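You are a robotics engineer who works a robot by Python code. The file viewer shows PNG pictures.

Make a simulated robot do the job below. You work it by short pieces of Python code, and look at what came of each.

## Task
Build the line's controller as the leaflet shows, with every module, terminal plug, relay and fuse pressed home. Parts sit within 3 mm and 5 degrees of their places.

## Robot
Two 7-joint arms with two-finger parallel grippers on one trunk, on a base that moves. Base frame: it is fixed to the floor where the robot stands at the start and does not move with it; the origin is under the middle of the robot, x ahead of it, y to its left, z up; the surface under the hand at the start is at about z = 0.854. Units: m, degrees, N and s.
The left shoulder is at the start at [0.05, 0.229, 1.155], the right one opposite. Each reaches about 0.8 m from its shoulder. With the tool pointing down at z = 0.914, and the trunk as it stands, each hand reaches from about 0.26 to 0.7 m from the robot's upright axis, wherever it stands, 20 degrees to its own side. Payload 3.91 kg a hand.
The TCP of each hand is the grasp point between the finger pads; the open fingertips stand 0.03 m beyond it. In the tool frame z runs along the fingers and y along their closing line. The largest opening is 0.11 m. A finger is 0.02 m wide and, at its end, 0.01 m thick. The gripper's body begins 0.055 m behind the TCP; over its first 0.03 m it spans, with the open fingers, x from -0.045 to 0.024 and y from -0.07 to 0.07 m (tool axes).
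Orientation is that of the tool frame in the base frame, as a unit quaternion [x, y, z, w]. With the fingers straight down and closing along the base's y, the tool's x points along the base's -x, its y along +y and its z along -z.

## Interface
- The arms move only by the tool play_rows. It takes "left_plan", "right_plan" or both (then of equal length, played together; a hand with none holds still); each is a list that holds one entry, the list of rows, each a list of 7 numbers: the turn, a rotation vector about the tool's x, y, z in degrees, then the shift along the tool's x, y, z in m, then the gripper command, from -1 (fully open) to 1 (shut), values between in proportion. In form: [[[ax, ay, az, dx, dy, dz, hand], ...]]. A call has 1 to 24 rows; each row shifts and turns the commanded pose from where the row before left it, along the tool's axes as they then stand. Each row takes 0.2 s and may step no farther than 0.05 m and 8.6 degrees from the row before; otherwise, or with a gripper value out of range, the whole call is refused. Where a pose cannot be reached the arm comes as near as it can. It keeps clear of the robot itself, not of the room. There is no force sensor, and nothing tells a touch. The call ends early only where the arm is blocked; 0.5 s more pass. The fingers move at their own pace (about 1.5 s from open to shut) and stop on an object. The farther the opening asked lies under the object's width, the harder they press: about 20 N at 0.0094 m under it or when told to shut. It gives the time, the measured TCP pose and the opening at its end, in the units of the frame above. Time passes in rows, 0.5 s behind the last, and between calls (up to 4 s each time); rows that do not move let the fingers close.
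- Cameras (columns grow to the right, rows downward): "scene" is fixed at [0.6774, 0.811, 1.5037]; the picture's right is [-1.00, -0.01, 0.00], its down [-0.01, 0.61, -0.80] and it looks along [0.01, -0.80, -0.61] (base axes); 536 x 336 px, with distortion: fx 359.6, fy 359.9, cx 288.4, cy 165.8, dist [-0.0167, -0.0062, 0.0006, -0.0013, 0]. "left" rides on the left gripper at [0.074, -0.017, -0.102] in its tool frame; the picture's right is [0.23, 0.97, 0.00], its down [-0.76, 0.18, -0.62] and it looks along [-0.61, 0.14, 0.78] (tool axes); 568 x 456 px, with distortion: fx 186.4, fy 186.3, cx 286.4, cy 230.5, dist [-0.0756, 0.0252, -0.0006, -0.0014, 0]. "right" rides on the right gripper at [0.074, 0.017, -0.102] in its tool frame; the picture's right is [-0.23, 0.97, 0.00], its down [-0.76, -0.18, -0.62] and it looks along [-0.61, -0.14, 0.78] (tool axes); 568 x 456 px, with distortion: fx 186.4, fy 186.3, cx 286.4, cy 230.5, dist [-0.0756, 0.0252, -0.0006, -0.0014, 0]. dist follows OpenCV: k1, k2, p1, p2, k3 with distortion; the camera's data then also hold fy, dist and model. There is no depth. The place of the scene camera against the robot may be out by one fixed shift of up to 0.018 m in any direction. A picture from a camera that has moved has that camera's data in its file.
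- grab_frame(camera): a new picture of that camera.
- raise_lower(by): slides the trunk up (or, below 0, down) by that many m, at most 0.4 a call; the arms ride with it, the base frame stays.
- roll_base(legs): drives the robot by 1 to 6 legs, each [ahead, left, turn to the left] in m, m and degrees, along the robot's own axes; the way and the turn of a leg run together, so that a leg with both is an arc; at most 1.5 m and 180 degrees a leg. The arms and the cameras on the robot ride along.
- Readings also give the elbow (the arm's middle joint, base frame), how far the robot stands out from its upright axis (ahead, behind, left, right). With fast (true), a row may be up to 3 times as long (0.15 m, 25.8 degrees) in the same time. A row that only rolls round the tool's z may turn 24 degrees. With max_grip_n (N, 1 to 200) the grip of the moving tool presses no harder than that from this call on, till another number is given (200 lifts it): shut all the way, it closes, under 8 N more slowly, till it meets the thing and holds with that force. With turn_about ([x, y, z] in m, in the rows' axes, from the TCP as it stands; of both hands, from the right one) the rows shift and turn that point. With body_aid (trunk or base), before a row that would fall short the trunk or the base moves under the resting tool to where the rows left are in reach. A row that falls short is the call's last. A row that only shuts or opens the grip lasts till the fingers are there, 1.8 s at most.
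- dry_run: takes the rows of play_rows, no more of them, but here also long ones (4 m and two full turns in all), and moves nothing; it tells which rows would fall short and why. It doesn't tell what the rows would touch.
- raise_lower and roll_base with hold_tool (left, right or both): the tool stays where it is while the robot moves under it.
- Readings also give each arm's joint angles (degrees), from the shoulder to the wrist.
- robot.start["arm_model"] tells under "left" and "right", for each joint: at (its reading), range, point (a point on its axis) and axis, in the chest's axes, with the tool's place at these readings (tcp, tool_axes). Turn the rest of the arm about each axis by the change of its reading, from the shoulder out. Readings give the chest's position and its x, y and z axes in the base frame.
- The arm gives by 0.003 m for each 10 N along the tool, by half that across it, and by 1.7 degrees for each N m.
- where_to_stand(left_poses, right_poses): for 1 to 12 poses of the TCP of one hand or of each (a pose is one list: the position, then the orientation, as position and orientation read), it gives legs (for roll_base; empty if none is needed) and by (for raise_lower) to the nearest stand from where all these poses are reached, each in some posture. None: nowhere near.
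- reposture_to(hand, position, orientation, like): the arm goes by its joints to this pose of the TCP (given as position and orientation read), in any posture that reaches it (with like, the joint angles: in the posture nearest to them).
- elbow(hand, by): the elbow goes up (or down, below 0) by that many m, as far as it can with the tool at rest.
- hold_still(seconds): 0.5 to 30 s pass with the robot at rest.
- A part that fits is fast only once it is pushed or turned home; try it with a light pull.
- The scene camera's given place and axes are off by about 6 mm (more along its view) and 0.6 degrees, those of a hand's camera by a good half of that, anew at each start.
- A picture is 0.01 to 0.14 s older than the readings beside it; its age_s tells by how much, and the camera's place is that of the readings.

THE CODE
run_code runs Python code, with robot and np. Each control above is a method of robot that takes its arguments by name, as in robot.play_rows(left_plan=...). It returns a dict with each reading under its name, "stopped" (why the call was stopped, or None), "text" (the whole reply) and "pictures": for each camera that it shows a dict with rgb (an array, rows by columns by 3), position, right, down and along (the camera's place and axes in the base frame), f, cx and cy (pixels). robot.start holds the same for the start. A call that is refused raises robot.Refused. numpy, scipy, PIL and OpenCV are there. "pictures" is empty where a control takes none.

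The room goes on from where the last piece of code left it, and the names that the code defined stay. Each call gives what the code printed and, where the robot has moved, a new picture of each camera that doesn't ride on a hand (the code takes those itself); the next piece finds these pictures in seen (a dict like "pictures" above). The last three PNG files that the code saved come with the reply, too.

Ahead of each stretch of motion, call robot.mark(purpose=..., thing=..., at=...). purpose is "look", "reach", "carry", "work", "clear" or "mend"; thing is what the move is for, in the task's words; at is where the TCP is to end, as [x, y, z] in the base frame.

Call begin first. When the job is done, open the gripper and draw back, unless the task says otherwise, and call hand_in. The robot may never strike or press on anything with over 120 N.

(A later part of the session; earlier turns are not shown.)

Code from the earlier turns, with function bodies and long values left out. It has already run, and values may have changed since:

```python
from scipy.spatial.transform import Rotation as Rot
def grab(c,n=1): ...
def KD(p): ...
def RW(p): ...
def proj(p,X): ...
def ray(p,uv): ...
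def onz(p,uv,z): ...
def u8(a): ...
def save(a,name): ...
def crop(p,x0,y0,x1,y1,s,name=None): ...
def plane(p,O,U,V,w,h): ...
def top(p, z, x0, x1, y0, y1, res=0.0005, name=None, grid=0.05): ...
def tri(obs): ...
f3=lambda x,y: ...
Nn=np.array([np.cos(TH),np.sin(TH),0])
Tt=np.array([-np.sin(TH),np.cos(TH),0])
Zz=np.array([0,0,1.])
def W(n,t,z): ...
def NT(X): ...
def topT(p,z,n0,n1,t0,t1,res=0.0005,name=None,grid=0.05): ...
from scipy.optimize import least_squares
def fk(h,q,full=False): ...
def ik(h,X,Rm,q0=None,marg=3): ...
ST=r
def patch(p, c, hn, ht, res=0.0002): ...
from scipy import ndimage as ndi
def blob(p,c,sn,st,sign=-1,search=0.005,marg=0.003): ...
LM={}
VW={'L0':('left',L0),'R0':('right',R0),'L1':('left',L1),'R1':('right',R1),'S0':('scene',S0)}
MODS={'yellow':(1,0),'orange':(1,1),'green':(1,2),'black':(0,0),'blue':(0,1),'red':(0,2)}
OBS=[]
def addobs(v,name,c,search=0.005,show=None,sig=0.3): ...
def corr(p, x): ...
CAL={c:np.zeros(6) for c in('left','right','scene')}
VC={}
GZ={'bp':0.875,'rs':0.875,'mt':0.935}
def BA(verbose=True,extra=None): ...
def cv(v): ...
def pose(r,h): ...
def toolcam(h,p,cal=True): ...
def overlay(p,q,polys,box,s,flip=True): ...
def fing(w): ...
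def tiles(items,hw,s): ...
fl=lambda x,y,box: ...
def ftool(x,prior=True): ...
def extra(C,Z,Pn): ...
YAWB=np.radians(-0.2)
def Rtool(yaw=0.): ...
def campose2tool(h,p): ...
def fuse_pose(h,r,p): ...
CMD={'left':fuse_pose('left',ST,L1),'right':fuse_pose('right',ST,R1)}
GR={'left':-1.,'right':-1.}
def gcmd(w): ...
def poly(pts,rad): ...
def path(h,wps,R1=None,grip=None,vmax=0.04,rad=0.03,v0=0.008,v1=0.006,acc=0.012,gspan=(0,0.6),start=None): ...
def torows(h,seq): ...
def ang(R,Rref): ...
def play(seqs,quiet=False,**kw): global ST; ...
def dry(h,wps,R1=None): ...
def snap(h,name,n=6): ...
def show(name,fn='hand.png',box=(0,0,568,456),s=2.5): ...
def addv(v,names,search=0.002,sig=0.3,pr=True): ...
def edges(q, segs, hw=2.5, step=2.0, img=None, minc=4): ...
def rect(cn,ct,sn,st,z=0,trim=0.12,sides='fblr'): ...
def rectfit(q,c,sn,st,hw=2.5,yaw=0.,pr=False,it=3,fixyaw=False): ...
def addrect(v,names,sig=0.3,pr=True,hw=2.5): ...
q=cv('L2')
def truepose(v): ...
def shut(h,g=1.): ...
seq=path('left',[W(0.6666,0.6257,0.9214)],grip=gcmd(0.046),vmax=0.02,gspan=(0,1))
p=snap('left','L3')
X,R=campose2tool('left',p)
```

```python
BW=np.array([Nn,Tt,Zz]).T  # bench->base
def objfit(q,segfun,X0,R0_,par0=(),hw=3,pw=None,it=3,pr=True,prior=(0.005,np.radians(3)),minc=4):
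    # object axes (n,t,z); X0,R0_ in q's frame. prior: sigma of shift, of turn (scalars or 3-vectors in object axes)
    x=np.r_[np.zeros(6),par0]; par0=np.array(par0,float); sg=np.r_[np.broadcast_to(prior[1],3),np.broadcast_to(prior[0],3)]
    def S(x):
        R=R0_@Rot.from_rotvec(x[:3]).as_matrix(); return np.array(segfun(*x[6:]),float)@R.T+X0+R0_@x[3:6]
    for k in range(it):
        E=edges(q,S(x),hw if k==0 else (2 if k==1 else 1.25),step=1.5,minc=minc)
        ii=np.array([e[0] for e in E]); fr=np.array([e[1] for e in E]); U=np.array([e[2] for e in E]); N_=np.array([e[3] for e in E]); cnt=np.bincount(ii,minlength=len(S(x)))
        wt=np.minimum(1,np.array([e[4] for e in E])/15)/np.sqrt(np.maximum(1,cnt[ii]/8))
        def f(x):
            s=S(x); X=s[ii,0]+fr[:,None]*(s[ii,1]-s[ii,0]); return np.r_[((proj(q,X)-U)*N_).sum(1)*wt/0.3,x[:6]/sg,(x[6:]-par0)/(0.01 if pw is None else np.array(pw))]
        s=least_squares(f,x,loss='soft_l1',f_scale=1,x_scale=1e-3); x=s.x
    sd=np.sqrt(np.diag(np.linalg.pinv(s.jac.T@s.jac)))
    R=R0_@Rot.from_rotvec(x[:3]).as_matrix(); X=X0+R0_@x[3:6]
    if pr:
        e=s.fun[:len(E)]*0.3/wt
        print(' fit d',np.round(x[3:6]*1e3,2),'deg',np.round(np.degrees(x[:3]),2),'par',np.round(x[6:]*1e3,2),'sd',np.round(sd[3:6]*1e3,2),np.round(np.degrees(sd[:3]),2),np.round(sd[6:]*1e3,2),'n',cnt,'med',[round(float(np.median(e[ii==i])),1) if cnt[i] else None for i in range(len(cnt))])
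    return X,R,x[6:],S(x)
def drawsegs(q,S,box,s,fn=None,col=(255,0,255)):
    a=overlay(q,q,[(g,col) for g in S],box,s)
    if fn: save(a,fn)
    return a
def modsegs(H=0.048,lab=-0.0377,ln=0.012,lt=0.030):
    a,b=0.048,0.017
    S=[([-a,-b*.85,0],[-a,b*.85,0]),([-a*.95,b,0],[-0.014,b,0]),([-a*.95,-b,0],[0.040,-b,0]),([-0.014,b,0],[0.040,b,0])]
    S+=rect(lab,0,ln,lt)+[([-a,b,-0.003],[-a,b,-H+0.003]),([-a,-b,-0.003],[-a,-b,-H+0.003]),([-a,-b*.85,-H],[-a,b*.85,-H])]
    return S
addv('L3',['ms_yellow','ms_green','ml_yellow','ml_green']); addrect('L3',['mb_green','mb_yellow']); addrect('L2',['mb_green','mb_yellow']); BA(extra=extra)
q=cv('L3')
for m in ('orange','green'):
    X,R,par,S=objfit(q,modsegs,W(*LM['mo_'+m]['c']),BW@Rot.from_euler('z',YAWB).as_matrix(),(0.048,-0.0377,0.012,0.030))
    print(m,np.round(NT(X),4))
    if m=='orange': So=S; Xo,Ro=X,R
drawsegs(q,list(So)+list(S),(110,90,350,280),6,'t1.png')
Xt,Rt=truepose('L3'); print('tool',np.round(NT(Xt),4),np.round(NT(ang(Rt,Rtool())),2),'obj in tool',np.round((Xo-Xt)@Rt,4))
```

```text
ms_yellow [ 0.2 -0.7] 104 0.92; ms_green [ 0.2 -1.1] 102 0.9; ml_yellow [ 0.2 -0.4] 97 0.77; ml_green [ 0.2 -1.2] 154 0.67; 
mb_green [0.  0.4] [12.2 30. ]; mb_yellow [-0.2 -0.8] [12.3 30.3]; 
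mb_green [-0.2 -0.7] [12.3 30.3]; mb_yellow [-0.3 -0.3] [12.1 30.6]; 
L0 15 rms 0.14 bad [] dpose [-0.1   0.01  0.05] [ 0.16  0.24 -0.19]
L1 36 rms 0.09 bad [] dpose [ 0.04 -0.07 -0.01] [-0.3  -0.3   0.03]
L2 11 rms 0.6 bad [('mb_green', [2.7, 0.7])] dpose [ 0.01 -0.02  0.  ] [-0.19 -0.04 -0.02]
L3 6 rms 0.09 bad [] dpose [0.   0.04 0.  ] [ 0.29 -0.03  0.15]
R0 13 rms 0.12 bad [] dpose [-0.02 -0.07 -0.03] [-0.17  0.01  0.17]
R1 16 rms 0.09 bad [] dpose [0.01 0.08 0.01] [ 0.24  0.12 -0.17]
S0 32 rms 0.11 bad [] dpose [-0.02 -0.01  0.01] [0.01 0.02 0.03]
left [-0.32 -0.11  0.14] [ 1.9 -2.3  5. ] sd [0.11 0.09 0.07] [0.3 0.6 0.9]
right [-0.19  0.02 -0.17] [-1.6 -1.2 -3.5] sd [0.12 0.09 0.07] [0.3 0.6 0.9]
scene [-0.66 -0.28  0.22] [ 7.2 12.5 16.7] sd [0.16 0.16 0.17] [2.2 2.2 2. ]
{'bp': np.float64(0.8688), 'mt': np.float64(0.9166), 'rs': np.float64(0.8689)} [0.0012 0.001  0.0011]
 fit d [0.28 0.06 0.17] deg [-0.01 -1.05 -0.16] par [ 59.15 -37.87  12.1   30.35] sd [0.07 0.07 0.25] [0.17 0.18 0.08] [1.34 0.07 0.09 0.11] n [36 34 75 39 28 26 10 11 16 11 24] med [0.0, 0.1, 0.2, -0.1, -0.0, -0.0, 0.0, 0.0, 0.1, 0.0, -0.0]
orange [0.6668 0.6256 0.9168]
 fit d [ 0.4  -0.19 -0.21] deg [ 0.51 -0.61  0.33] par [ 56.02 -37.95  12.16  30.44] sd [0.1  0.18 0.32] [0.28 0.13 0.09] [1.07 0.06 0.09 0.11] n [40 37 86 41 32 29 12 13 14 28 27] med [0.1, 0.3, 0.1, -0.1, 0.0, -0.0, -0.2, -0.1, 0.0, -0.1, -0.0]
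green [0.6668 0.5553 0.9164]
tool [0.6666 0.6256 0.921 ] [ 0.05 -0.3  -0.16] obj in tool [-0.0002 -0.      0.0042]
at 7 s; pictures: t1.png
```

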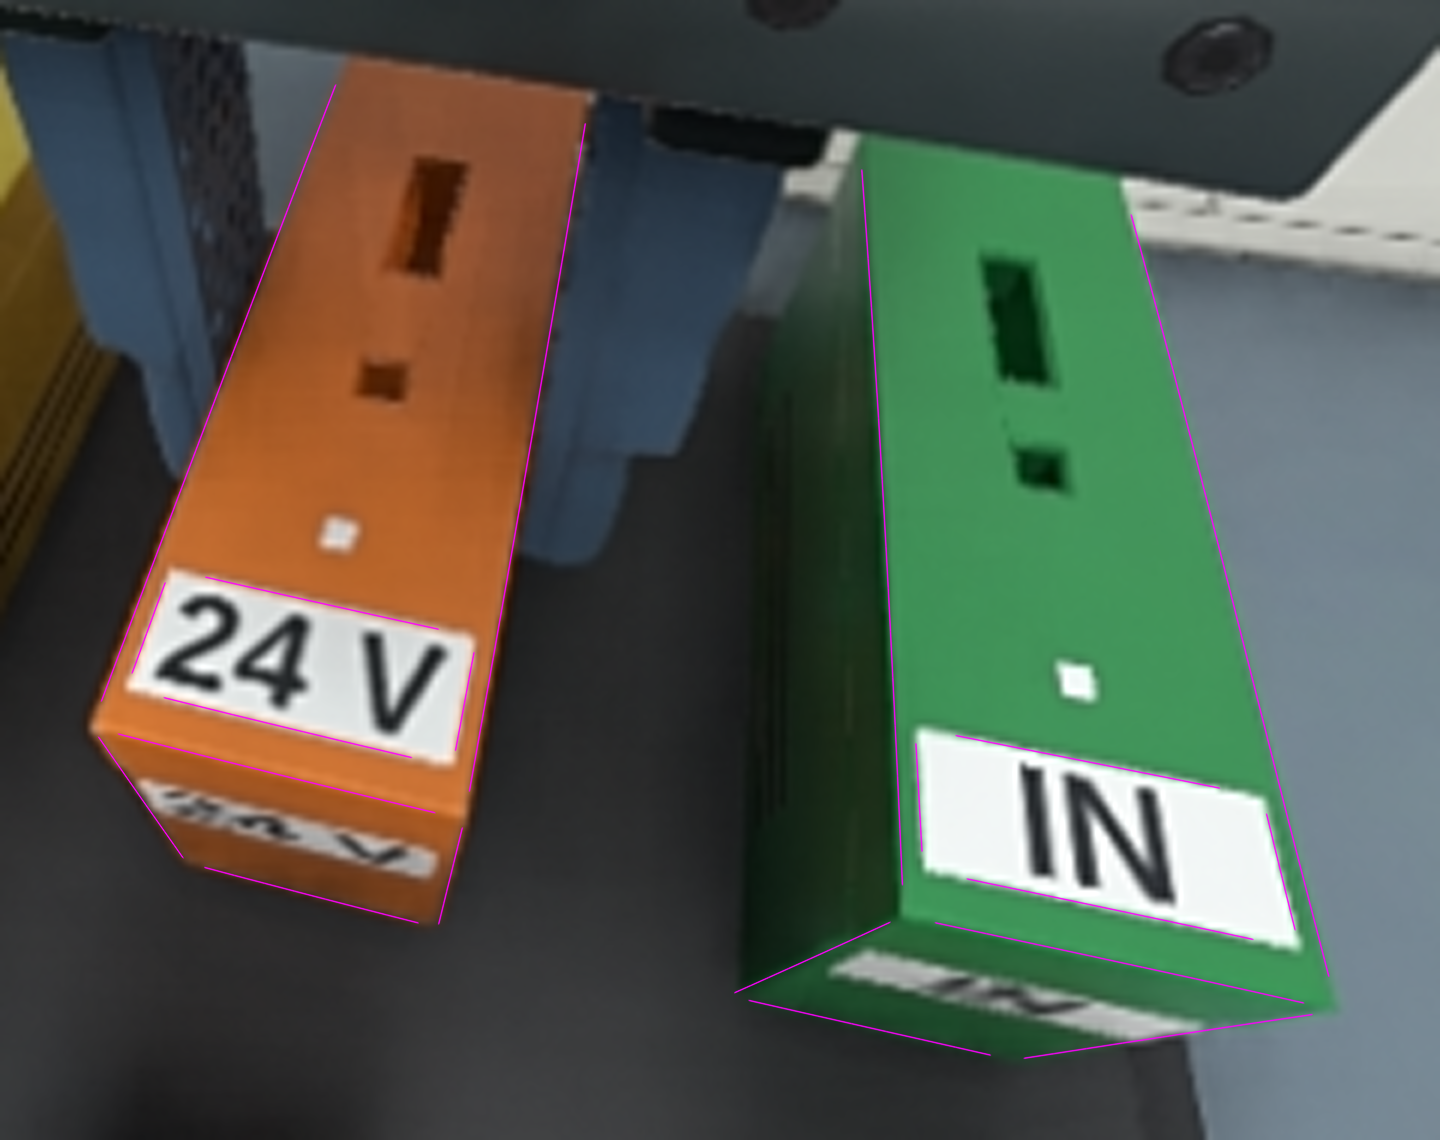

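```python
OBS[:]=[o for o in OBS if not(o[1]=='mb_green')]
for v in('L2','L3'):
  for m in ('orange','green'):
    X,R,par,S=objfit(cv(v),modsegs,W(*LM['mo_'+m]['c']),BW@Rot.from_euler('z',YAWB).as_matrix(),(0.052,-0.0379,0.0121,0.0303),prior=(0.003,np.radians([0.01,0.01,1])),hw=2)
robot.mark(purpose='carry',thing='orange 24 V module',at=list(W(0.632,0.386,0.925)))
play({'left':path('left',[W(0.6666,0.6257,1.012),W(0.65,0.49,1.005)],rad=0.035,v0=0.006)})
p=snap('left','L4',10); show('L4')
a=topT(cv('L4'),0.865,0.58,0.74,0.54,0.72,0.0002,None,0.02); save(a.astype(float)*2,'t1.png')
```

```text
fit d [ 0.21  0.02 -0.28] deg [-0.   -0.   -0.01] par [ 52.27 -37.91  12.22  30.4 ] sd [0.1  0.07 0.45] [0.01 0.01 0.09] [0.98 0.1  0.12 0.15] n [25 26 61 33 20 19  8  8  7  5 19] med [0.2, 0.1, -0.1, 0.0, -0.0, 0.0, 0.0, 0.0, 0.8, -0.2, 0.0]
 fit d [0.26 0.05 0.06] deg [ 0.   -0.   -0.03] par [ 52.61 -38.1   12.21  30.12] sd [0.09 0.17 0.45] [0.01 0.01 0.1 ] [0.97 0.09 0.11 0.15] n [28 26 64 25 22 21  8  9  6 12 21] med [0.2, 0.0, -0.0, 0.0, 0.0, -0.0, -0.1, -0.0, -0.3, -0.3, -0.0]
 fit d [ 0.22  0.13 -0.27] deg [-0.   -0.   -0.01] par [ 52.67 -37.88  12.15  30.27] sd [0.07 0.06 0.22] [0.01 0.01 0.07] [0.55 0.07 0.09 0.11] n [36 33 74 38 28 26 10 11 10 10 25] med [0.1, 0.1, 0.0, 0.0, 0.0, 0.0, 0.0, 0.0, 0.9, -0.0, -0.0]
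 fit d [ 0.62 -0.52 -0.92] deg [ 0. -0.  0.] par [ 53.53 -38.05  12.24  30.38] sd [0.07 0.13 0.24] [0.01 0.01 0.07] [0.62 0.07 0.09 0.12] n [42 37 85 41 32 29 12 13 14 26 28] med [0.4, 0.2, 0.1, -0.1, 0.0, 0.0, -0.2, -0.2, -0.5, -0.6, -0.0]
left 9 rows t 9.4 cmd [0.65  0.49  1.005] err mm [-0.5 -0.   0. ] ang [ 0.05 -0.22 -0.19] w 0.0337 chest z 1.1542 stop None
at 9 s; pictures: scene, hand.png, t1.png
```

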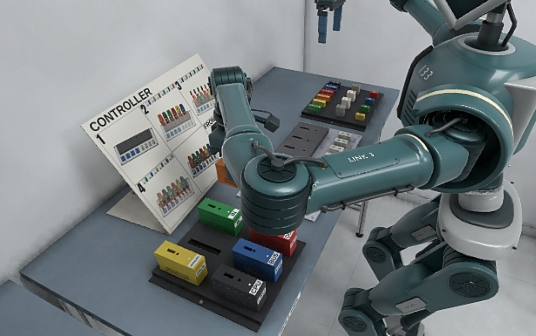

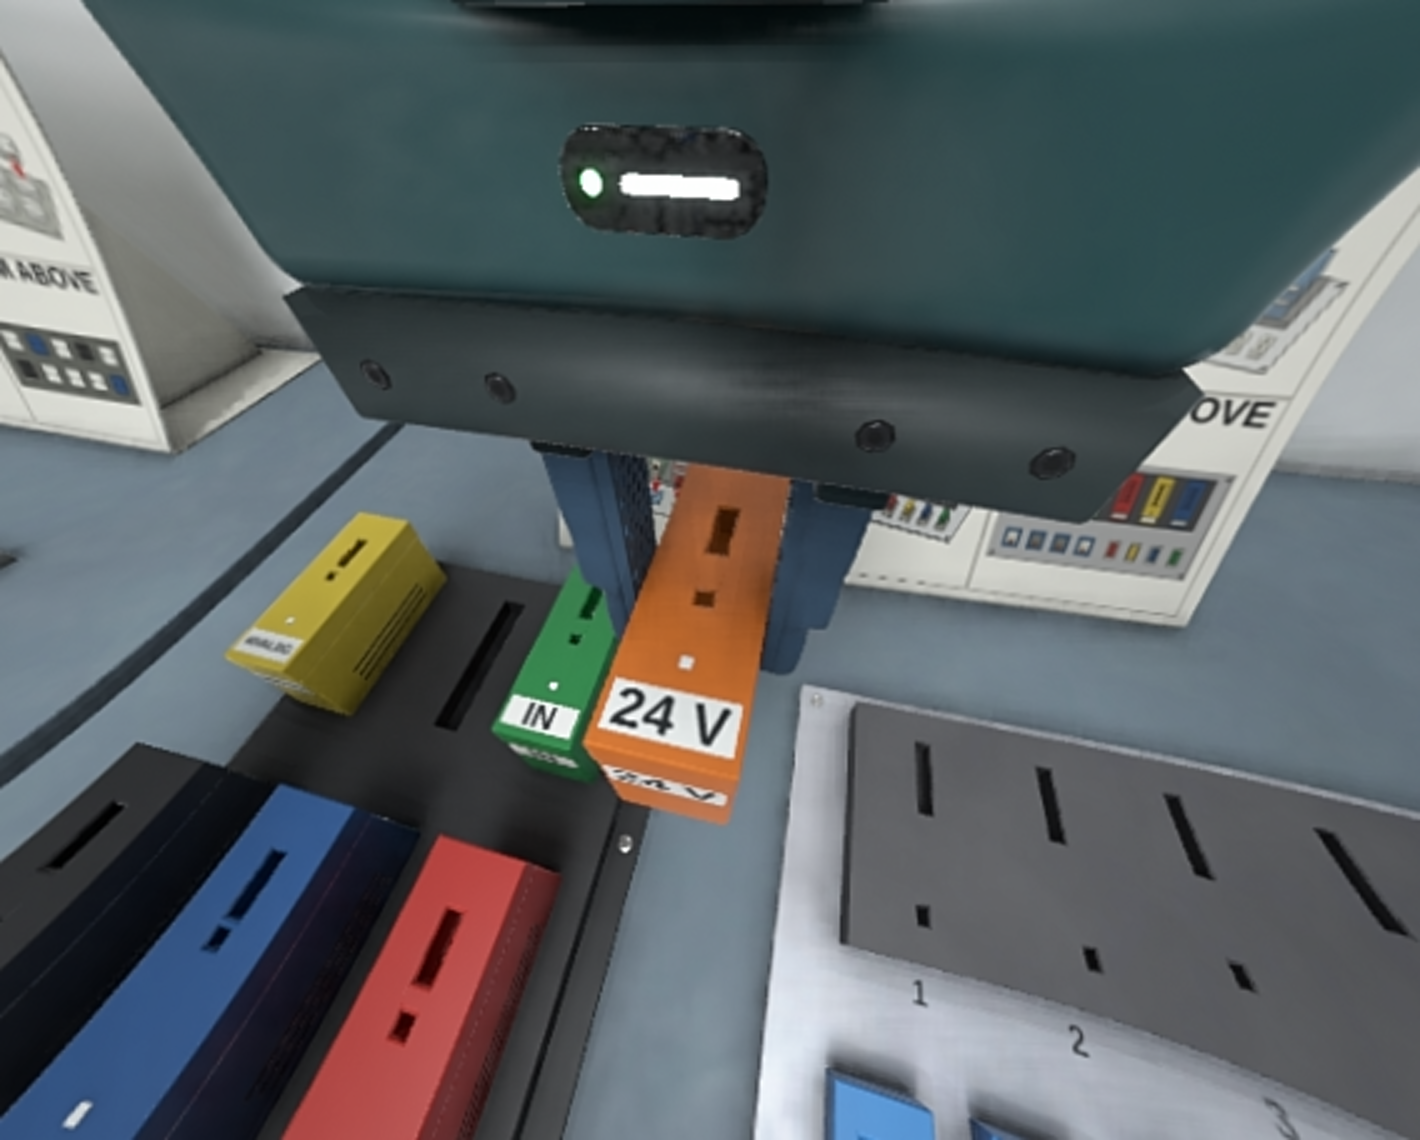

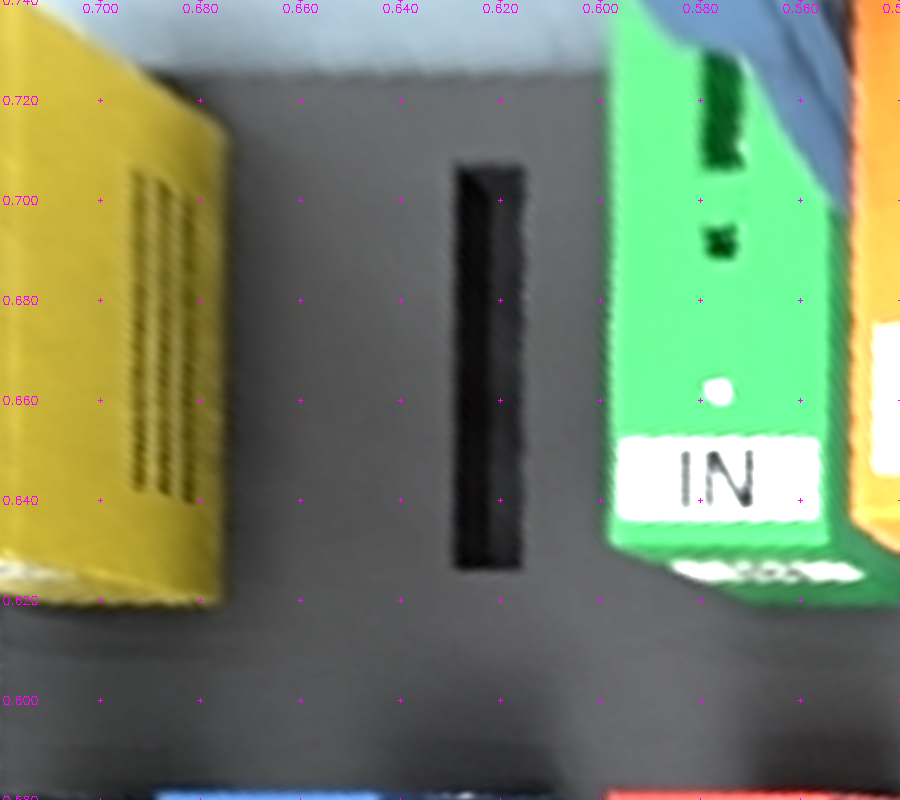

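```python
for i in range(1,7): LM[f'slot{i}']['s']=(0.032,0.0068); LM[f'key{i}']['s']=(0.0068,0.005)
addrect('L4',['slot1','slot2','slot3','key1','key2','key3','mb_yellow','mb_green','mo_yellow','ms_red'],hw=2); addv('L4',['ml_yellow','ml_green','ml_blue'])
addrect('L3',['mb_green'],hw=2);addrect('L2',['mb_green'],hw=1.5); addrect('L1',['mo_yellow'],hw=1.2)
BA(extra=extra)
for k in ['slot1','key1','slot2','key2','slot3','key3','slot6','mo_yellow','mo_orange','mo_green','mb_green','mb_yellow']: print(k,np.round(LM[k]['c'],4))
for v in ('L1','R1'): rectfit(cv(v),[0.6335,0.2405,GZ['bp']],0.104,0.356,pr=True,hw=2)
q=cv('L4')
def yseg(H): 
    a,b=0.048,0.017
    return [([-a,-b*.85,0],[-a,b*.85,0]),([a,-b*.85,0],[a,b*.85,0]),([-a*.9,b,0],[a*.9,b,0]),([-a*.9,-b,0],[a*.9,-b,0]),([-a*.9,-b,-H],[a*.9,-b,-H]),([-a,-b*.8,-H],[-a,b*.8,-H]),([a,-b,-0.004],[a,-b,-H+.004]),([-a,b,-0.004],[-a,b,-H+.004])]
X,R,par,S=objfit(q,yseg,W(0.6668,0.696,GZ['mt']),BW@Rot.from_euler('z',YAWB).as_matrix(),(0.055,),prior=([0.002,0.002,0.0003],np.radians([0.01,0.01,.3])),hw=2)
ztray=GZ['mt']-par[0]; print(ztray)
rectfit(q,[0.6688,0.626,ztray],0.083,0.014,pr=True,hw=2)
print('scene'); Sx=grab('scene',8); VW['S4']=('scene',Sx); rectfit(cv('S4'),[0.6688,0.626,ztray],0.083,0.014,pr=True,hw=1.5)
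topT(q,GZ['bp'],0.56,0.71,0.23,0.44,0.00015,'t1.png',0.01)
```

```text
slot1 [ 0.8 -2.4] [33.5  6.9]; slot2 [ 1.2 -2.4] [33.1  6.7]; slot3 [ 1.1 -2.4] [32.8  6.5]; fail key1
fail key2
fail key3
mb_yellow [ 0.9 -1.2] [12.  32.3]; mb_green [-42.8 -17.6] [12. 30.]; mo_yellow [ 1.3 -1.2] [98.3 34.5]; ms_red [ 0.1 -1.9] [18.   6.1]; 
ml_yellow [ 1.2 -0.9] 76 1.0; ml_green [ 1.  -1.4] 141 0.77; ml_blue [ 0.2 -1.5] 127 0.64; 
mb_green [-0.  -0.1] [12.1 30. ]; 
mb_green [ -0.1 -14.6] [12.2 30. ]; 
mo_yellow [-0.1  0. ] [98.8 34.6]; 
L0 15 rms 0.15 bad [] dpose [-0.11 -0.01  0.04] [ 0.08  0.26 -0.19]
L1 36 rms 0.1 bad [] dpose [ 0.03 -0.07 -0.03] [-0.54 -0.3  -0.09]
L2 11 rms 4.42 bad [('mb_green', [20.2, 4.4])] dpose [ 0.   -0.05 -0.01] [-0.49  0.06 -0.1 ]
L3 6 rms 0.09 bad [] dpose [-0.01 -0.    0.01] [-0.01  0.09  0.07]
L4 10 rms 11.34 bad [('mb_green', [-3.9, 50.6])] dpose [0.04 0.09 0.04] [ 0.99 -0.31  0.31]
R0 13 rms 0.12 bad [] dpose [-0.03 -0.08 -0.03] [-0.21  0.03  0.16]
R1 16 rms 0.09 bad [] dpose [0.   0.07 0.01] [ 0.19  0.17 -0.21]
S0 32 rms 0.11 bad [] dpose [-0.02 -0.01  0.01] [0.01 0.02 0.03]
left [-0.32 -0.13  0.15] [ 1.9 -2.4  4.9] sd [0.11 0.08 0.07] [0.2 0.5 0.9]
right [-0.2   0.02 -0.17] [-1.6 -1.3 -3.5] sd [0.12 0.09 0.07] [0.3 0.6 0.9]
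scene [-0.67 -0.31  0.22] [ 7.7 11.9 16.5] sd [0.15 0.15 0.17] [2.1 2.2 1.9]
{'bp': np.float64(0.8691), 'mt': np.float64(0.9168), 'rs': np.float64(0.8692)} [0.0011 0.001  0.0011]
slot1 [0.6544 0.3851 0.8691]
key1 [0.5984 0.3885 0.8691]
slot2 [0.6542 0.3271 0.8691]
key2 [0.5981 0.3245 0.8691]
slot3 [0.6541 0.2692 0.8691]
key3 [0.607  0.2722 0.8691]
slot6 [0.6533 0.095  0.8691]
mo_yellow [0.6657 0.695  0.9168]
mo_orange [0.6667 0.6252 0.9168]
mo_green [0.6665 0.5551 0.9168]
mb_green [0.6287 0.5572 0.9168]
mb_yellow [0.6291 0.6952 0.9168]
rect c [0.6326 0.2402] size [106.5 356.5] yaw -0.18 n [140 115  34  46] rms 0.1
rect c [0.6333 0.2391] size [106.  359.2] yaw -0.29 n [145 113  58  34] rms 0.11
 fit d [ 0.42 -0.22 -0.58] deg [ 0.   -0.    0.01] par [53.43] sd [0.13 0.36 0.3 ] [0.01 0.01 0.19] [0.29] n [ 7 11 47 47 40 11 15 14] med [0.1, -0.0, 0.2, -0.2, -0.0, -0.0, -0.2, 0.2]
0.8633535421297207
rect c [0.6664 0.6245] size [81.3 13.7] yaw -0.18 n [ 5  5 36 36] rms 0.09
scene
rect c [0.6668 0.6249] size [81.3 13.7] yaw -0.46 n [ 3  3 21 20] rms 0.1
at 9 s; pictures: t1.png
```

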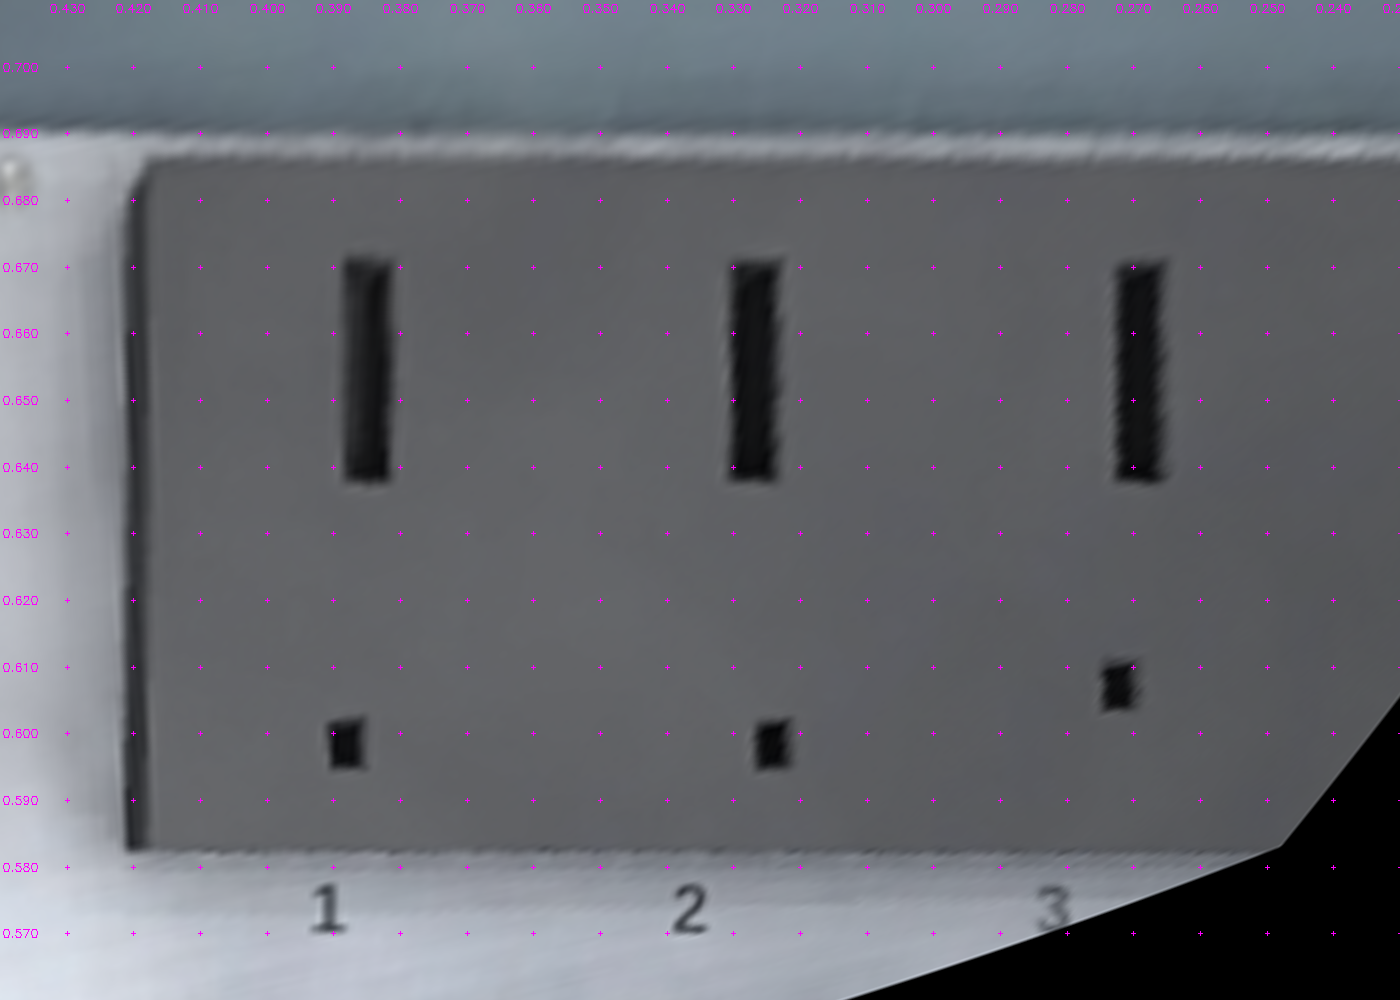

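```python
OBS[:]=[o for o in OBS if not(o[1]=='mb_green' or (o[1]=='mo_yellow'))]
addv('L4',['key1','key2','key3']); BA(extra=extra)
for k in ['slot1','key1','slot2','slot3','slot4','slot5','slot6']: print(k,np.round(LM[k]['c'],4))
X,R=truepose('L4'); print('L4',np.round(NT(X-CMD['left'][0])*1e3,2),np.round(NT(ang(R,CMD['left'][1])),2))
play({'left':path('left',[W(0.6342,0.3852,0.995),W(0.6342,0.3852,0.944)],rad=0.04,vmax=0.03)})
p=snap('left','L5',8); show('L5')
```

```text
key1 [ 0.  -0.4] 85 1.0; key2 [ 0.2 -0.3] 84 0.97; key3 [0.1 0.1] 76 0.93; 
L0 15 rms 0.15 bad [] dpose [-0.1  -0.01  0.04] [ 0.08  0.25 -0.18]
L1 35 rms 0.1 bad [] dpose [ 0.03 -0.07 -0.03] [-0.57 -0.29 -0.13]
L2 10 rms 0.06 bad [] dpose [ 0.01 -0.05 -0.02] [-0.54  0.1  -0.15]
L3 5 rms 0.05 bad [] dpose [-0.02 -0.   -0.  ] [0.01 0.11 0.17]
L4 11 rms 0.1 bad [] dpose [0.04 0.07 0.05] [ 1.04 -0.36  0.27]
R0 13 rms 0.12 bad [] dpose [-0.03 -0.08 -0.03] [-0.21  0.03  0.17]
R1 16 rms 0.09 bad [] dpose [0.   0.07 0.01] [ 0.21  0.15 -0.21]
S0 32 rms 0.11 bad [] dpose [-0.02 -0.01  0.01] [0.01 0.02 0.03]
left [-0.33 -0.14  0.14] [ 1.9 -2.4  4.9] sd [0.1  0.08 0.07] [0.2 0.5 0.9]
right [-0.2   0.02 -0.17] [-1.6 -1.3 -3.5] sd [0.11 0.09 0.07] [0.3 0.6 0.9]
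scene [-0.67 -0.3   0.22] [ 7.7 11.8 16.4] sd [0.15 0.15 0.17] [2.1 2.2 1.9]
{'bp': np.float64(0.8692), 'mt': np.float64(0.9168), 'rs': np.float64(0.8693)} [0.0011 0.001  0.0011]
slot1 [0.6543 0.385  0.8692]
key1 [0.5983 0.3883 0.8692]
slot2 [0.6541 0.3271 0.8692]
slot3 [0.654  0.2692 0.8692]
slot4 [0.6536 0.211  0.8692]
slot5 [0.6535 0.153  0.8692]
slot6 [0.6533 0.095  0.8692]
L4 [-0.48  0.12 -0.24] [ 0.04 -0.15 -0.17]
left 8 rows t 11.4 cmd [0.6342 0.3852 0.944 ] err mm [-0.6  0.1  0.2] ang [ 0.07 -0.34 -0.19] w 0.0337 chest z 1.1549 stop None
at 11 s; pictures: scene, hand.png
```

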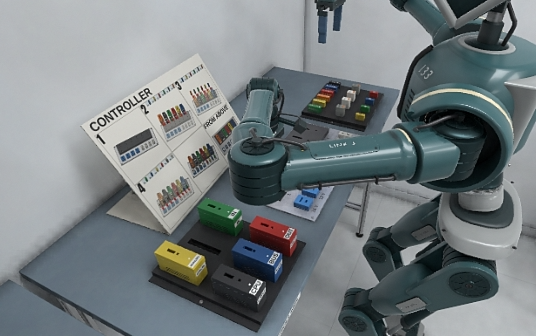

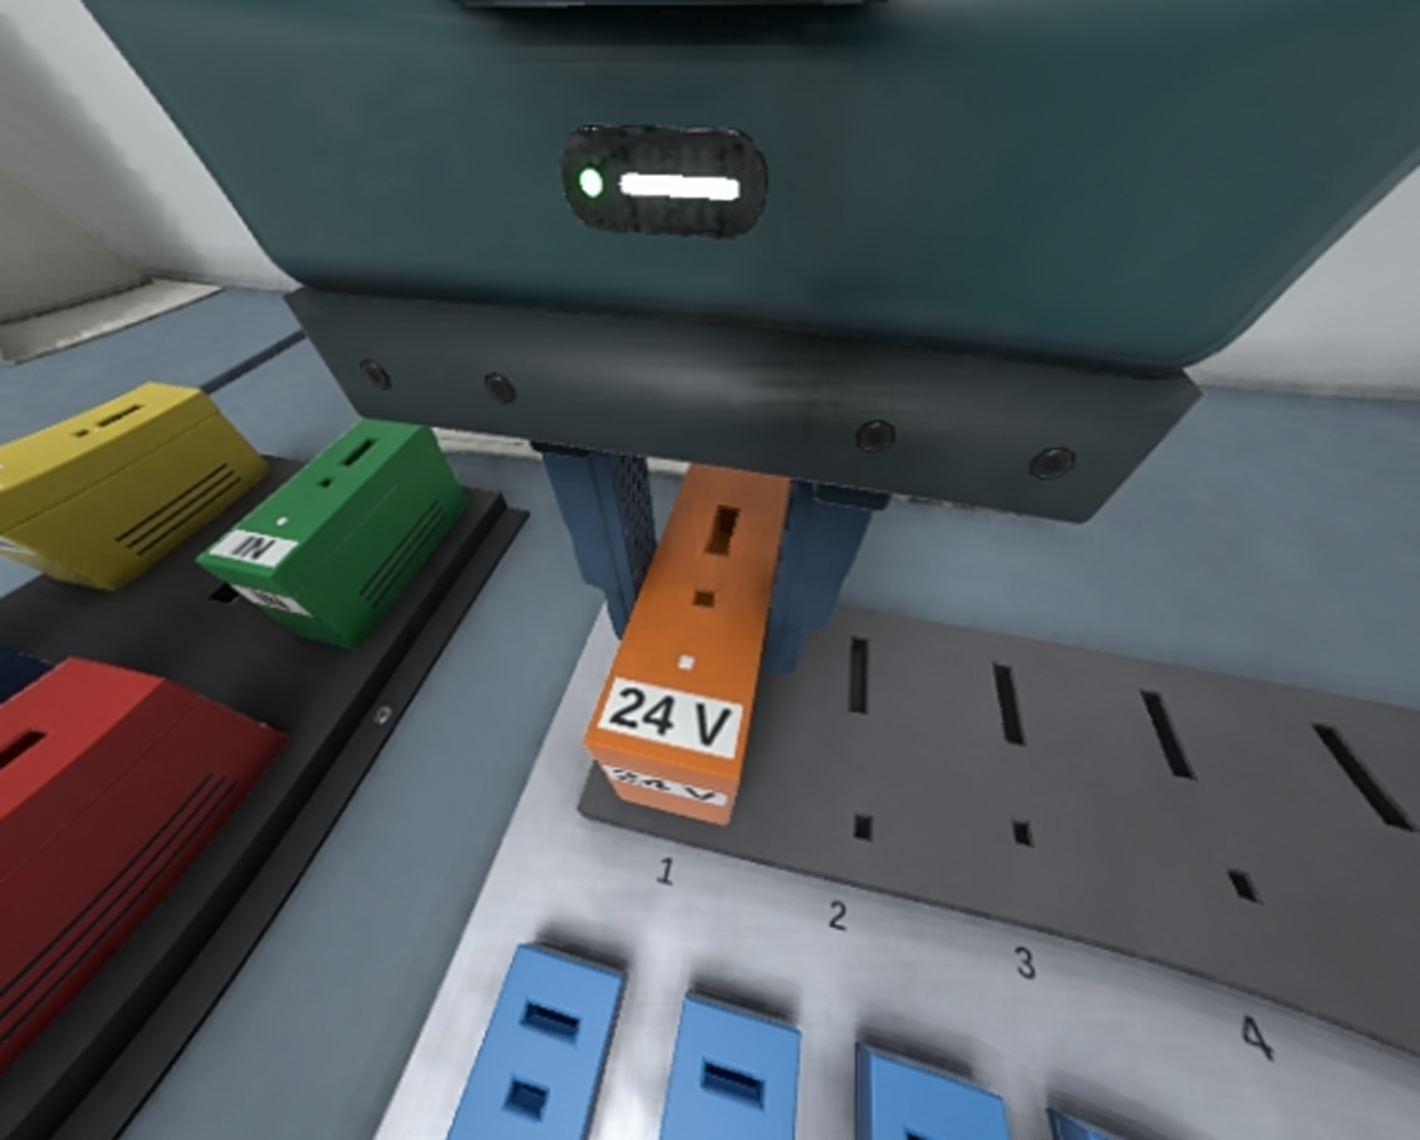

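```python
def rectfit(q,c,sn,st,hw=2.5,yaw=0.,pr=False,it=3,fixyaw=False):
    x=np.array([c[0],c[1],sn,st,yaw]); z=c[2]
    def segs(x):
        Rz=Rot.from_euler('z',x[4]).as_matrix()
        return [tuple(W(*(Rz@np.array(P_)+[x[0],x[1],z])) for P_ in s) for s in rect(0,0,x[2],x[3])]
    for k in range(it):
        E=edges(q,segs(x),hw if k==0 else 1.5,step=1.2)
        if len(E)<4: return None
        ii=np.array([e[0] for e in E]); fr=np.array([e[1] for e in E]); U=np.array([e[2] for e in E]); N_=np.array([e[3] for e in E])
        def f(x):
            S=np.array(segs(x)); X=S[ii,0]+fr[:,None]*(S[ii,1]-S[ii,0]); return np.r_[((proj(q,X)-U)*N_).sum(1),(x[2]-sn)*100,(x[3]-st)*100,(x[4]-yaw)*(1000 if fixyaw else 1),(x[:2]-c[:2])*20]
        s=least_squares(f,x,loss='soft_l1',f_scale=0.3,x_scale=[1e-3]*4+[1e-2]); x=s.x
    cnt=np.bincount(ii,minlength=4)
    if pr: print('rect c',np.round(x[:2],4),'size',np.round(x[2:4]*1e3,1),'yaw',round(np.degrees(x[4]),2),'n',cnt,'rms',round(np.sqrt(np.mean(s.fun**2)),2))
    return x if cnt.min()>0 else None
addv('L5',['slot2','slot3','slot4','slot5','key2','key3','key4','ml_green']); 
for i in (1,2,3,4): LM[f'ra{i}']['s']=(0.005,0.0155); LM[f'rb{i}']['s']=(0.005,0.0095)
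BA(False,extra=extra)
addrect('L5',['slot2','slot3','slot4','slot5','key2','key3','key4','ra1','rb1','ra2'],hw=1.5)
BA(extra=extra)
def fitmod(v,c,fix=True,pr=True,hw=2):
    X,R,par,S=objfit(cv(v),lambda:modsegs(0.0532,-0.0379,0.0121,0.0303),W(*c),BW@Rot.from_euler('z',YAWB).as_matrix(),(),prior=(0.002,np.radians([0.3,0.3,1] if fix else 2)),hw=hw,pr=pr)
    return X,R,S
Xt,Rt=truepose('L5'); print('tool',np.round(NT(Xt),4),np.round(NT(ang(Rt,Rtool())),2))
X,R,S=fitmod('L5',NT(Xt)-[0,0,0.0042]); print('top',np.round(NT(X),4),'bottom',np.round(NT(X-R[:,2]*0.058),4),np.round(NT(ang(R,BW)),2))
for k in ['slot1','key1','slot2','slot3','slot4','slot5','slot6']: print(k,np.round(LM[k]['c'],4))
```

```text
slot2 [-0.7  0.2] 52 1.05; slot3 [-1.3  0.2] 70 1.02; slot4 [-0.7  0.8] 69 1.01; slot5 [-3.2  0.4] 67 1.13; key2 [-0.9 -0. ] 70 1.11; key3 [-1.   0.3] 72 0.97; key4 [-0.7  0.7] 69 0.97; ml_green [-1.3 -0.2] 105 0.88; 
slot2 [-0.3  0.1] [32.7  6.8]; slot3 [-0.1  0.1] [32.7  6.7]; slot4 [0.3 0.3] [32.8  6.4]; slot5 [0.9 0.3] [32.8  7.8]; key2 [ 0.  -0.1] [7.  5.4]; key3 [-0.   0.3] [6.6 4.7]; key4 [0.  0.3] [7.2 4.3]; ra1 [-0.1 -0.3] [ 4.6 15.3]; rb1 [-0.1 -0.3] [4.6 9.5]; ra2 [ 0.1 -0.3] [ 4.1 15.4]; 
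L0 15 rms 0.15 bad [] dpose [-0.1   0.01  0.04] [ 0.13  0.24 -0.17]
L1 35 rms 0.11 bad [] dpose [ 0.04 -0.05 -0.04] [-0.63 -0.36 -0.13]
L2 10 rms 0.06 bad [] dpose [ 0.02 -0.04 -0.02] [-0.52  0.01 -0.18]
L3 5 rms 0.05 bad [] dpose [-0.01  0.   -0.  ] [ 0.06 -0.02  0.12]
L4 11 rms 0.1 bad [] dpose [0.05 0.09 0.06] [ 1.05 -0.52  0.27]
L5 11 rms 0.09 bad [] dpose [-0.05 -0.07  0.05] [-0.08  0.5   0.14]
R0 13 rms 0.12 bad [] dpose [-0.02 -0.08 -0.03] [-0.22  0.02  0.13]
R1 16 rms 0.1 bad [] dpose [ 0.01  0.06 -0.  ] [ 0.21  0.12 -0.2 ]
S0 32 rms 0.12 bad [] dpose [-0.02 -0.01  0.01] [0.01 0.02 0.03]
left [-0.29 -0.15  0.17] [ 1.9 -2.3  5. ] sd [0.1  0.07 0.06] [0.2 0.5 0.9]
right [-0.16  0.01 -0.18] [-1.6 -1.2 -3.5] sd [0.11 0.09 0.07] [0.3 0.6 0.9]
scene [-0.7  -0.29  0.22] [ 7.7 11.5 16.3] sd [0.15 0.15 0.17] [2.1 2.1 1.9]
{'bp': np.float64(0.8689), 'mt': np.float64(0.9168), 'rs': np.float64(0.8691)} [0.001 0.001 0.001]
tool [0.6339 0.3848 0.9431] [ 0.   -0.32 -0.18]
 fit d [ 0.21  0.05 -0.28] deg [-0.33 -0.21 -0.09] par [] sd [0.06 0.06 0.18] [0.18 0.09 0.08] [] n [36 32 74 37 28 26 10 11 14 10 25] med [0.3, 0.1, -0.0, 0.0, -0.0, -0.1, 0.0, 0.0, 0.6, -0.1, 0.2]
top [0.6341 0.3848 0.9386] bottom [0.6343 0.3845 0.8806] [-0.33 -0.21 -0.29]
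slot1 [0.6541 0.3851 0.8689]
key1 [0.5981 0.3883 0.8689]
slot2 [0.6538 0.3271 0.8689]
slot3 [0.6537 0.2691 0.8689]
slot4 [0.6536 0.2112 0.8689]
slot5 [0.6533 0.1528 0.8689]
slot6 [0.653  0.0949 0.8689]
at 11 s; pictures: none, as the robot has not moved
```

```python
def line(h,pts,g=None,R=None):
    return [(np.array(p),CMD[h][1] if R is None else R,GR[h] if g is None else g) for p in pts]
def status(v,h='left'):
    p=VW[v][1]; X,R=campose2tool(h,p); X2,R2=p['reading']; print(v,'cam err',np.round(NT(X-p['cmd'][0])*1e3,1),'tcp err',np.round(NT(X2-p['cmd'][0])*1e3,1),'ang',np.round(NT(ang(R,p['cmd'][1])),2))
robot.mark(purpose='work',thing='orange 24 V module',at=list(W(0.6342,0.3856,0.9274)))
play({'left':line('left',[W(0.6342,0.3856,z) for z in(0.940,0.9365,0.9335,0.9314)])})
p=snap('left','L6',6); status('L6')
def bpose(v,names,hw=2,pr=True):
    # camera pose from known landmarks only
    c,p=VW[v]; VC[v]=np.zeros(6)
    for rep in range(2):
        q=cv(v); ob=[]
        for k in names:
            l=LM[k]
            if rep==0 or l['sg']>0 and l['s'][0]<0.006:
                b=blob(q,l['c'],*l['s'],sign=l['sg'],search=0.003,marg=l.get('marg',0.003))
                if b is not None: ob.append((k,b['uv']))
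            else:
                x=rectfit(q,l['c'],*l['s'],hw=1.5,fixyaw=True,yaw=YAWB)
                if x is not None: ob.append((k,proj(q,W(x[0],x[1],l['c'][2]))))
        Xs=np.array([W(*LM[k]['c']) for k,u in ob]); U=np.array([u for k,u in ob])
        s=least_squares(lambda x:np.r_[((proj(corr(corr(p,x),CAL[c]),Xs)-U)/0.25).ravel(),x/np.r_[[np.radians(0.12)]*3,[0.0008]*3]],VC[v],loss='soft_l1',x_scale=1e-3); VC[v]=s.x
    OBS[:]=[o for o in OBS if o[0]!=v]+[(v,k,u,0.3) for k,u in ob]
    X,R=truepose(v)
    if pr: print(v,len(ob),'rms',round(float(np.sqrt(np.mean(s.fun[:-6]**2))*0.25),2),'tool',np.round(NT(X),4),'-cmd',np.round(NT(X-p['cmd'][0])*1e3,2),'ang',np.round(NT(ang(R,Rtool())),2))
    return X,R
B1=['slot2','slot3','slot4','key2','key3','key4','ra1','ra2']
Xt,Rt=bpose('L6',B1); X,R,S=fitmod('L6',NT(Xt)-[0,0,0.0042]); print('top',np.round(NT(X),4),'in tool',np.round((X-Xt)@Rt,4))
show('L6',box=(150,60,420,290),s=5)
```

```text
left 4 rows t 12.5 cmd [0.6342 0.3856 0.9314] err mm [ 0.2 -0.6  2.8] ang [ 0.07 -0.34 -0.19] w 0.0337 chest z 1.155 stop None
L6 cam err [-0.5 -0.   3. ] tcp err [ 0.2 -0.6  2.8] ang [ 0.04 -0.26 -0.06]
L6 8 rms 0.14 tool [0.6339 0.3852 0.9338] -cmd [-0.28 -0.39  2.4 ] ang [-0.06 -0.3  -0.15]
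 fit d [ 0.2   0.05 -0.28] deg [-0.31 -0.21 -0.07] par [] sd [0.06 0.06 0.18] [0.18 0.09 0.08] [] n [36 32 74 37 28 26 10 11 14 10 25] med [0.3, 0.1, 0.0, 0.0, -0.0, -0.1, -0.0, 0.0, 0.6, -0.1, 0.2]
top [0.6341 0.3853 0.9293] in tool [-0.0002  0.0001  0.0045]
at 12 s; pictures: scene, hand.png
```

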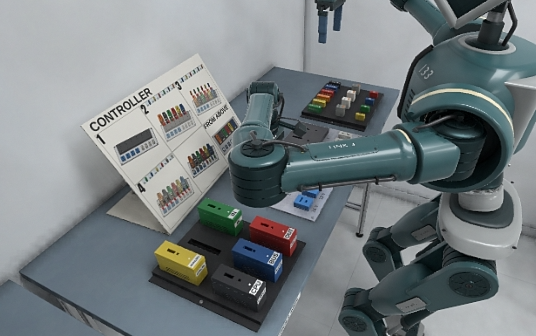

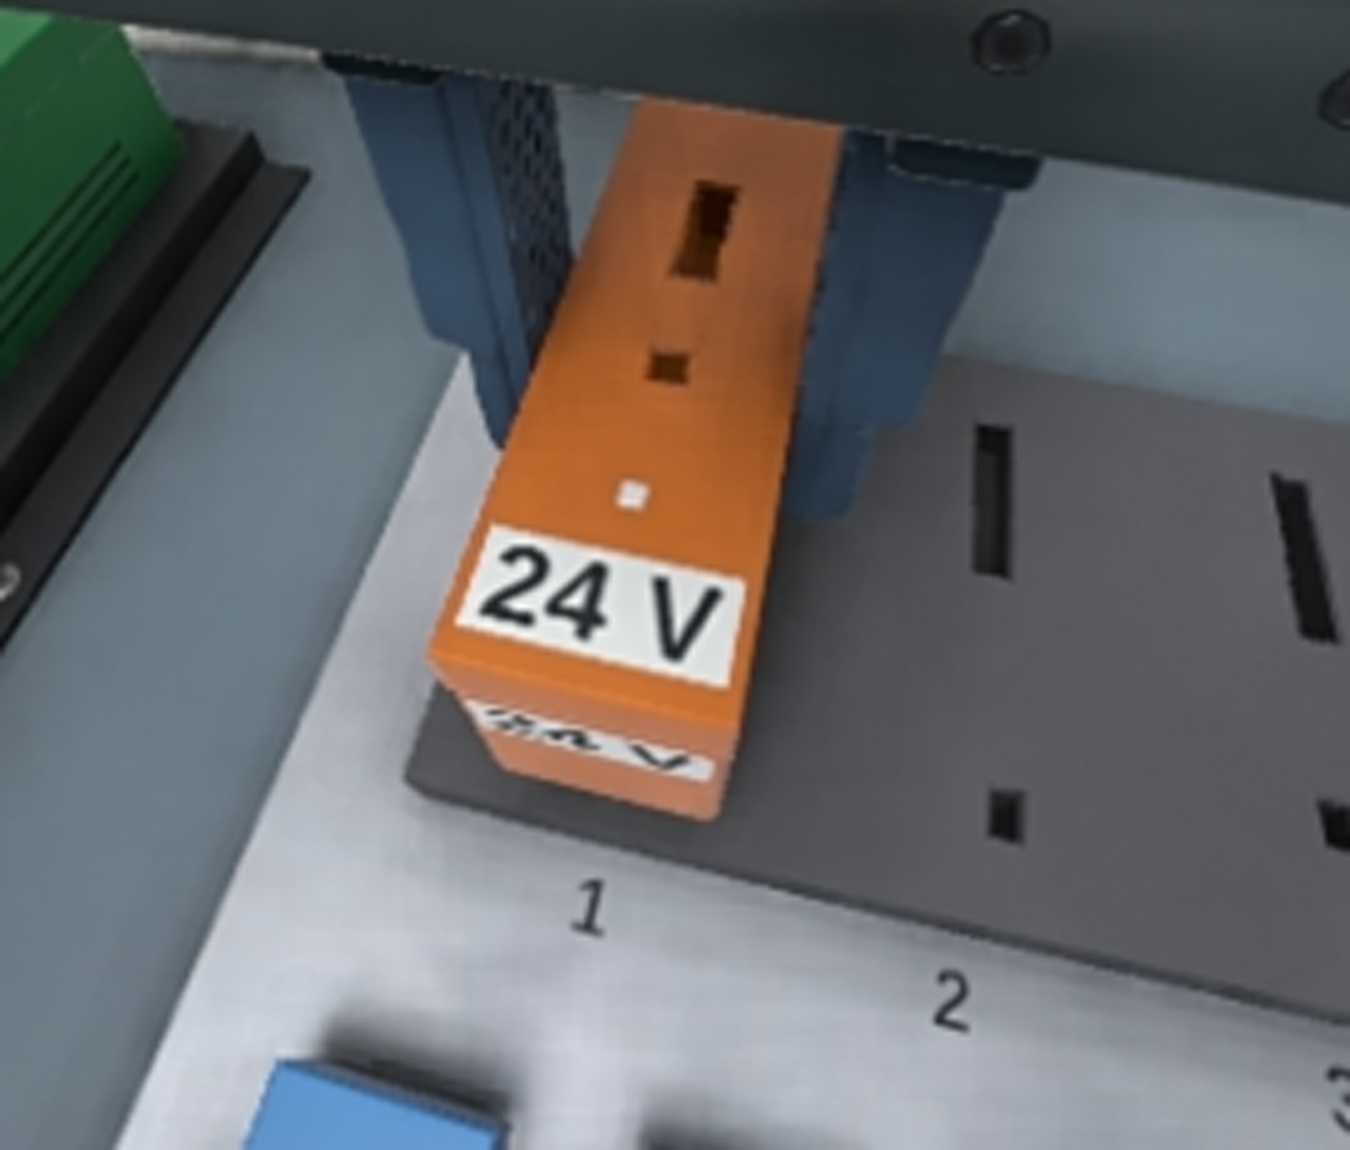

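```python
play({'left':line('left',[W(0.6342,0.3856,z) for z in(0.9294,0.9274)])})
p=snap('left','L7',6); status('L7')
Xt,Rt=bpose('L7',B1); X,R,S=fitmod('L7',NT(Xt)-[0,0,0.0042]); print('top',np.round(NT(X),4),'in tool',np.round((X-Xt)@Rt,4))
show('L7',box=(150,60,420,290),s=5)
```

```text
left 2 rows t 13.1 cmd [0.6342 0.3856 0.9274] err mm [-0.4 -0.7  5.7] ang [ 0.16 -0.2  -0.19] w 0.0337 chest z 1.1557 stop None
L7 cam err [-0.  -0.6  5.9] tcp err [-0.4 -0.7  5.7] ang [-0.02 -0.25 -0.11]
L7 8 rms 0.16 tool [0.6342 0.385  0.9324] -cmd [-0.03 -0.59  5.01] ang [ 0.02 -0.24 -0.18]
 fit d [ 0.19  0.05 -0.24] deg [-0.3  -0.15 -0.1 ] par [] sd [0.06 0.06 0.18] [0.19 0.09 0.08] [] n [36 33 74 37 28 26 10 11 14 10 25] med [0.2, 0.1, 0.0, 0.0, -0.0, -0.1, -0.0, 0.0, 0.6, -0.0, 0.2]
top [0.6344 0.3851 0.928 ] in tool [-0.0002  0.      0.0044]
at 13 s; pictures: scene, hand.png
```

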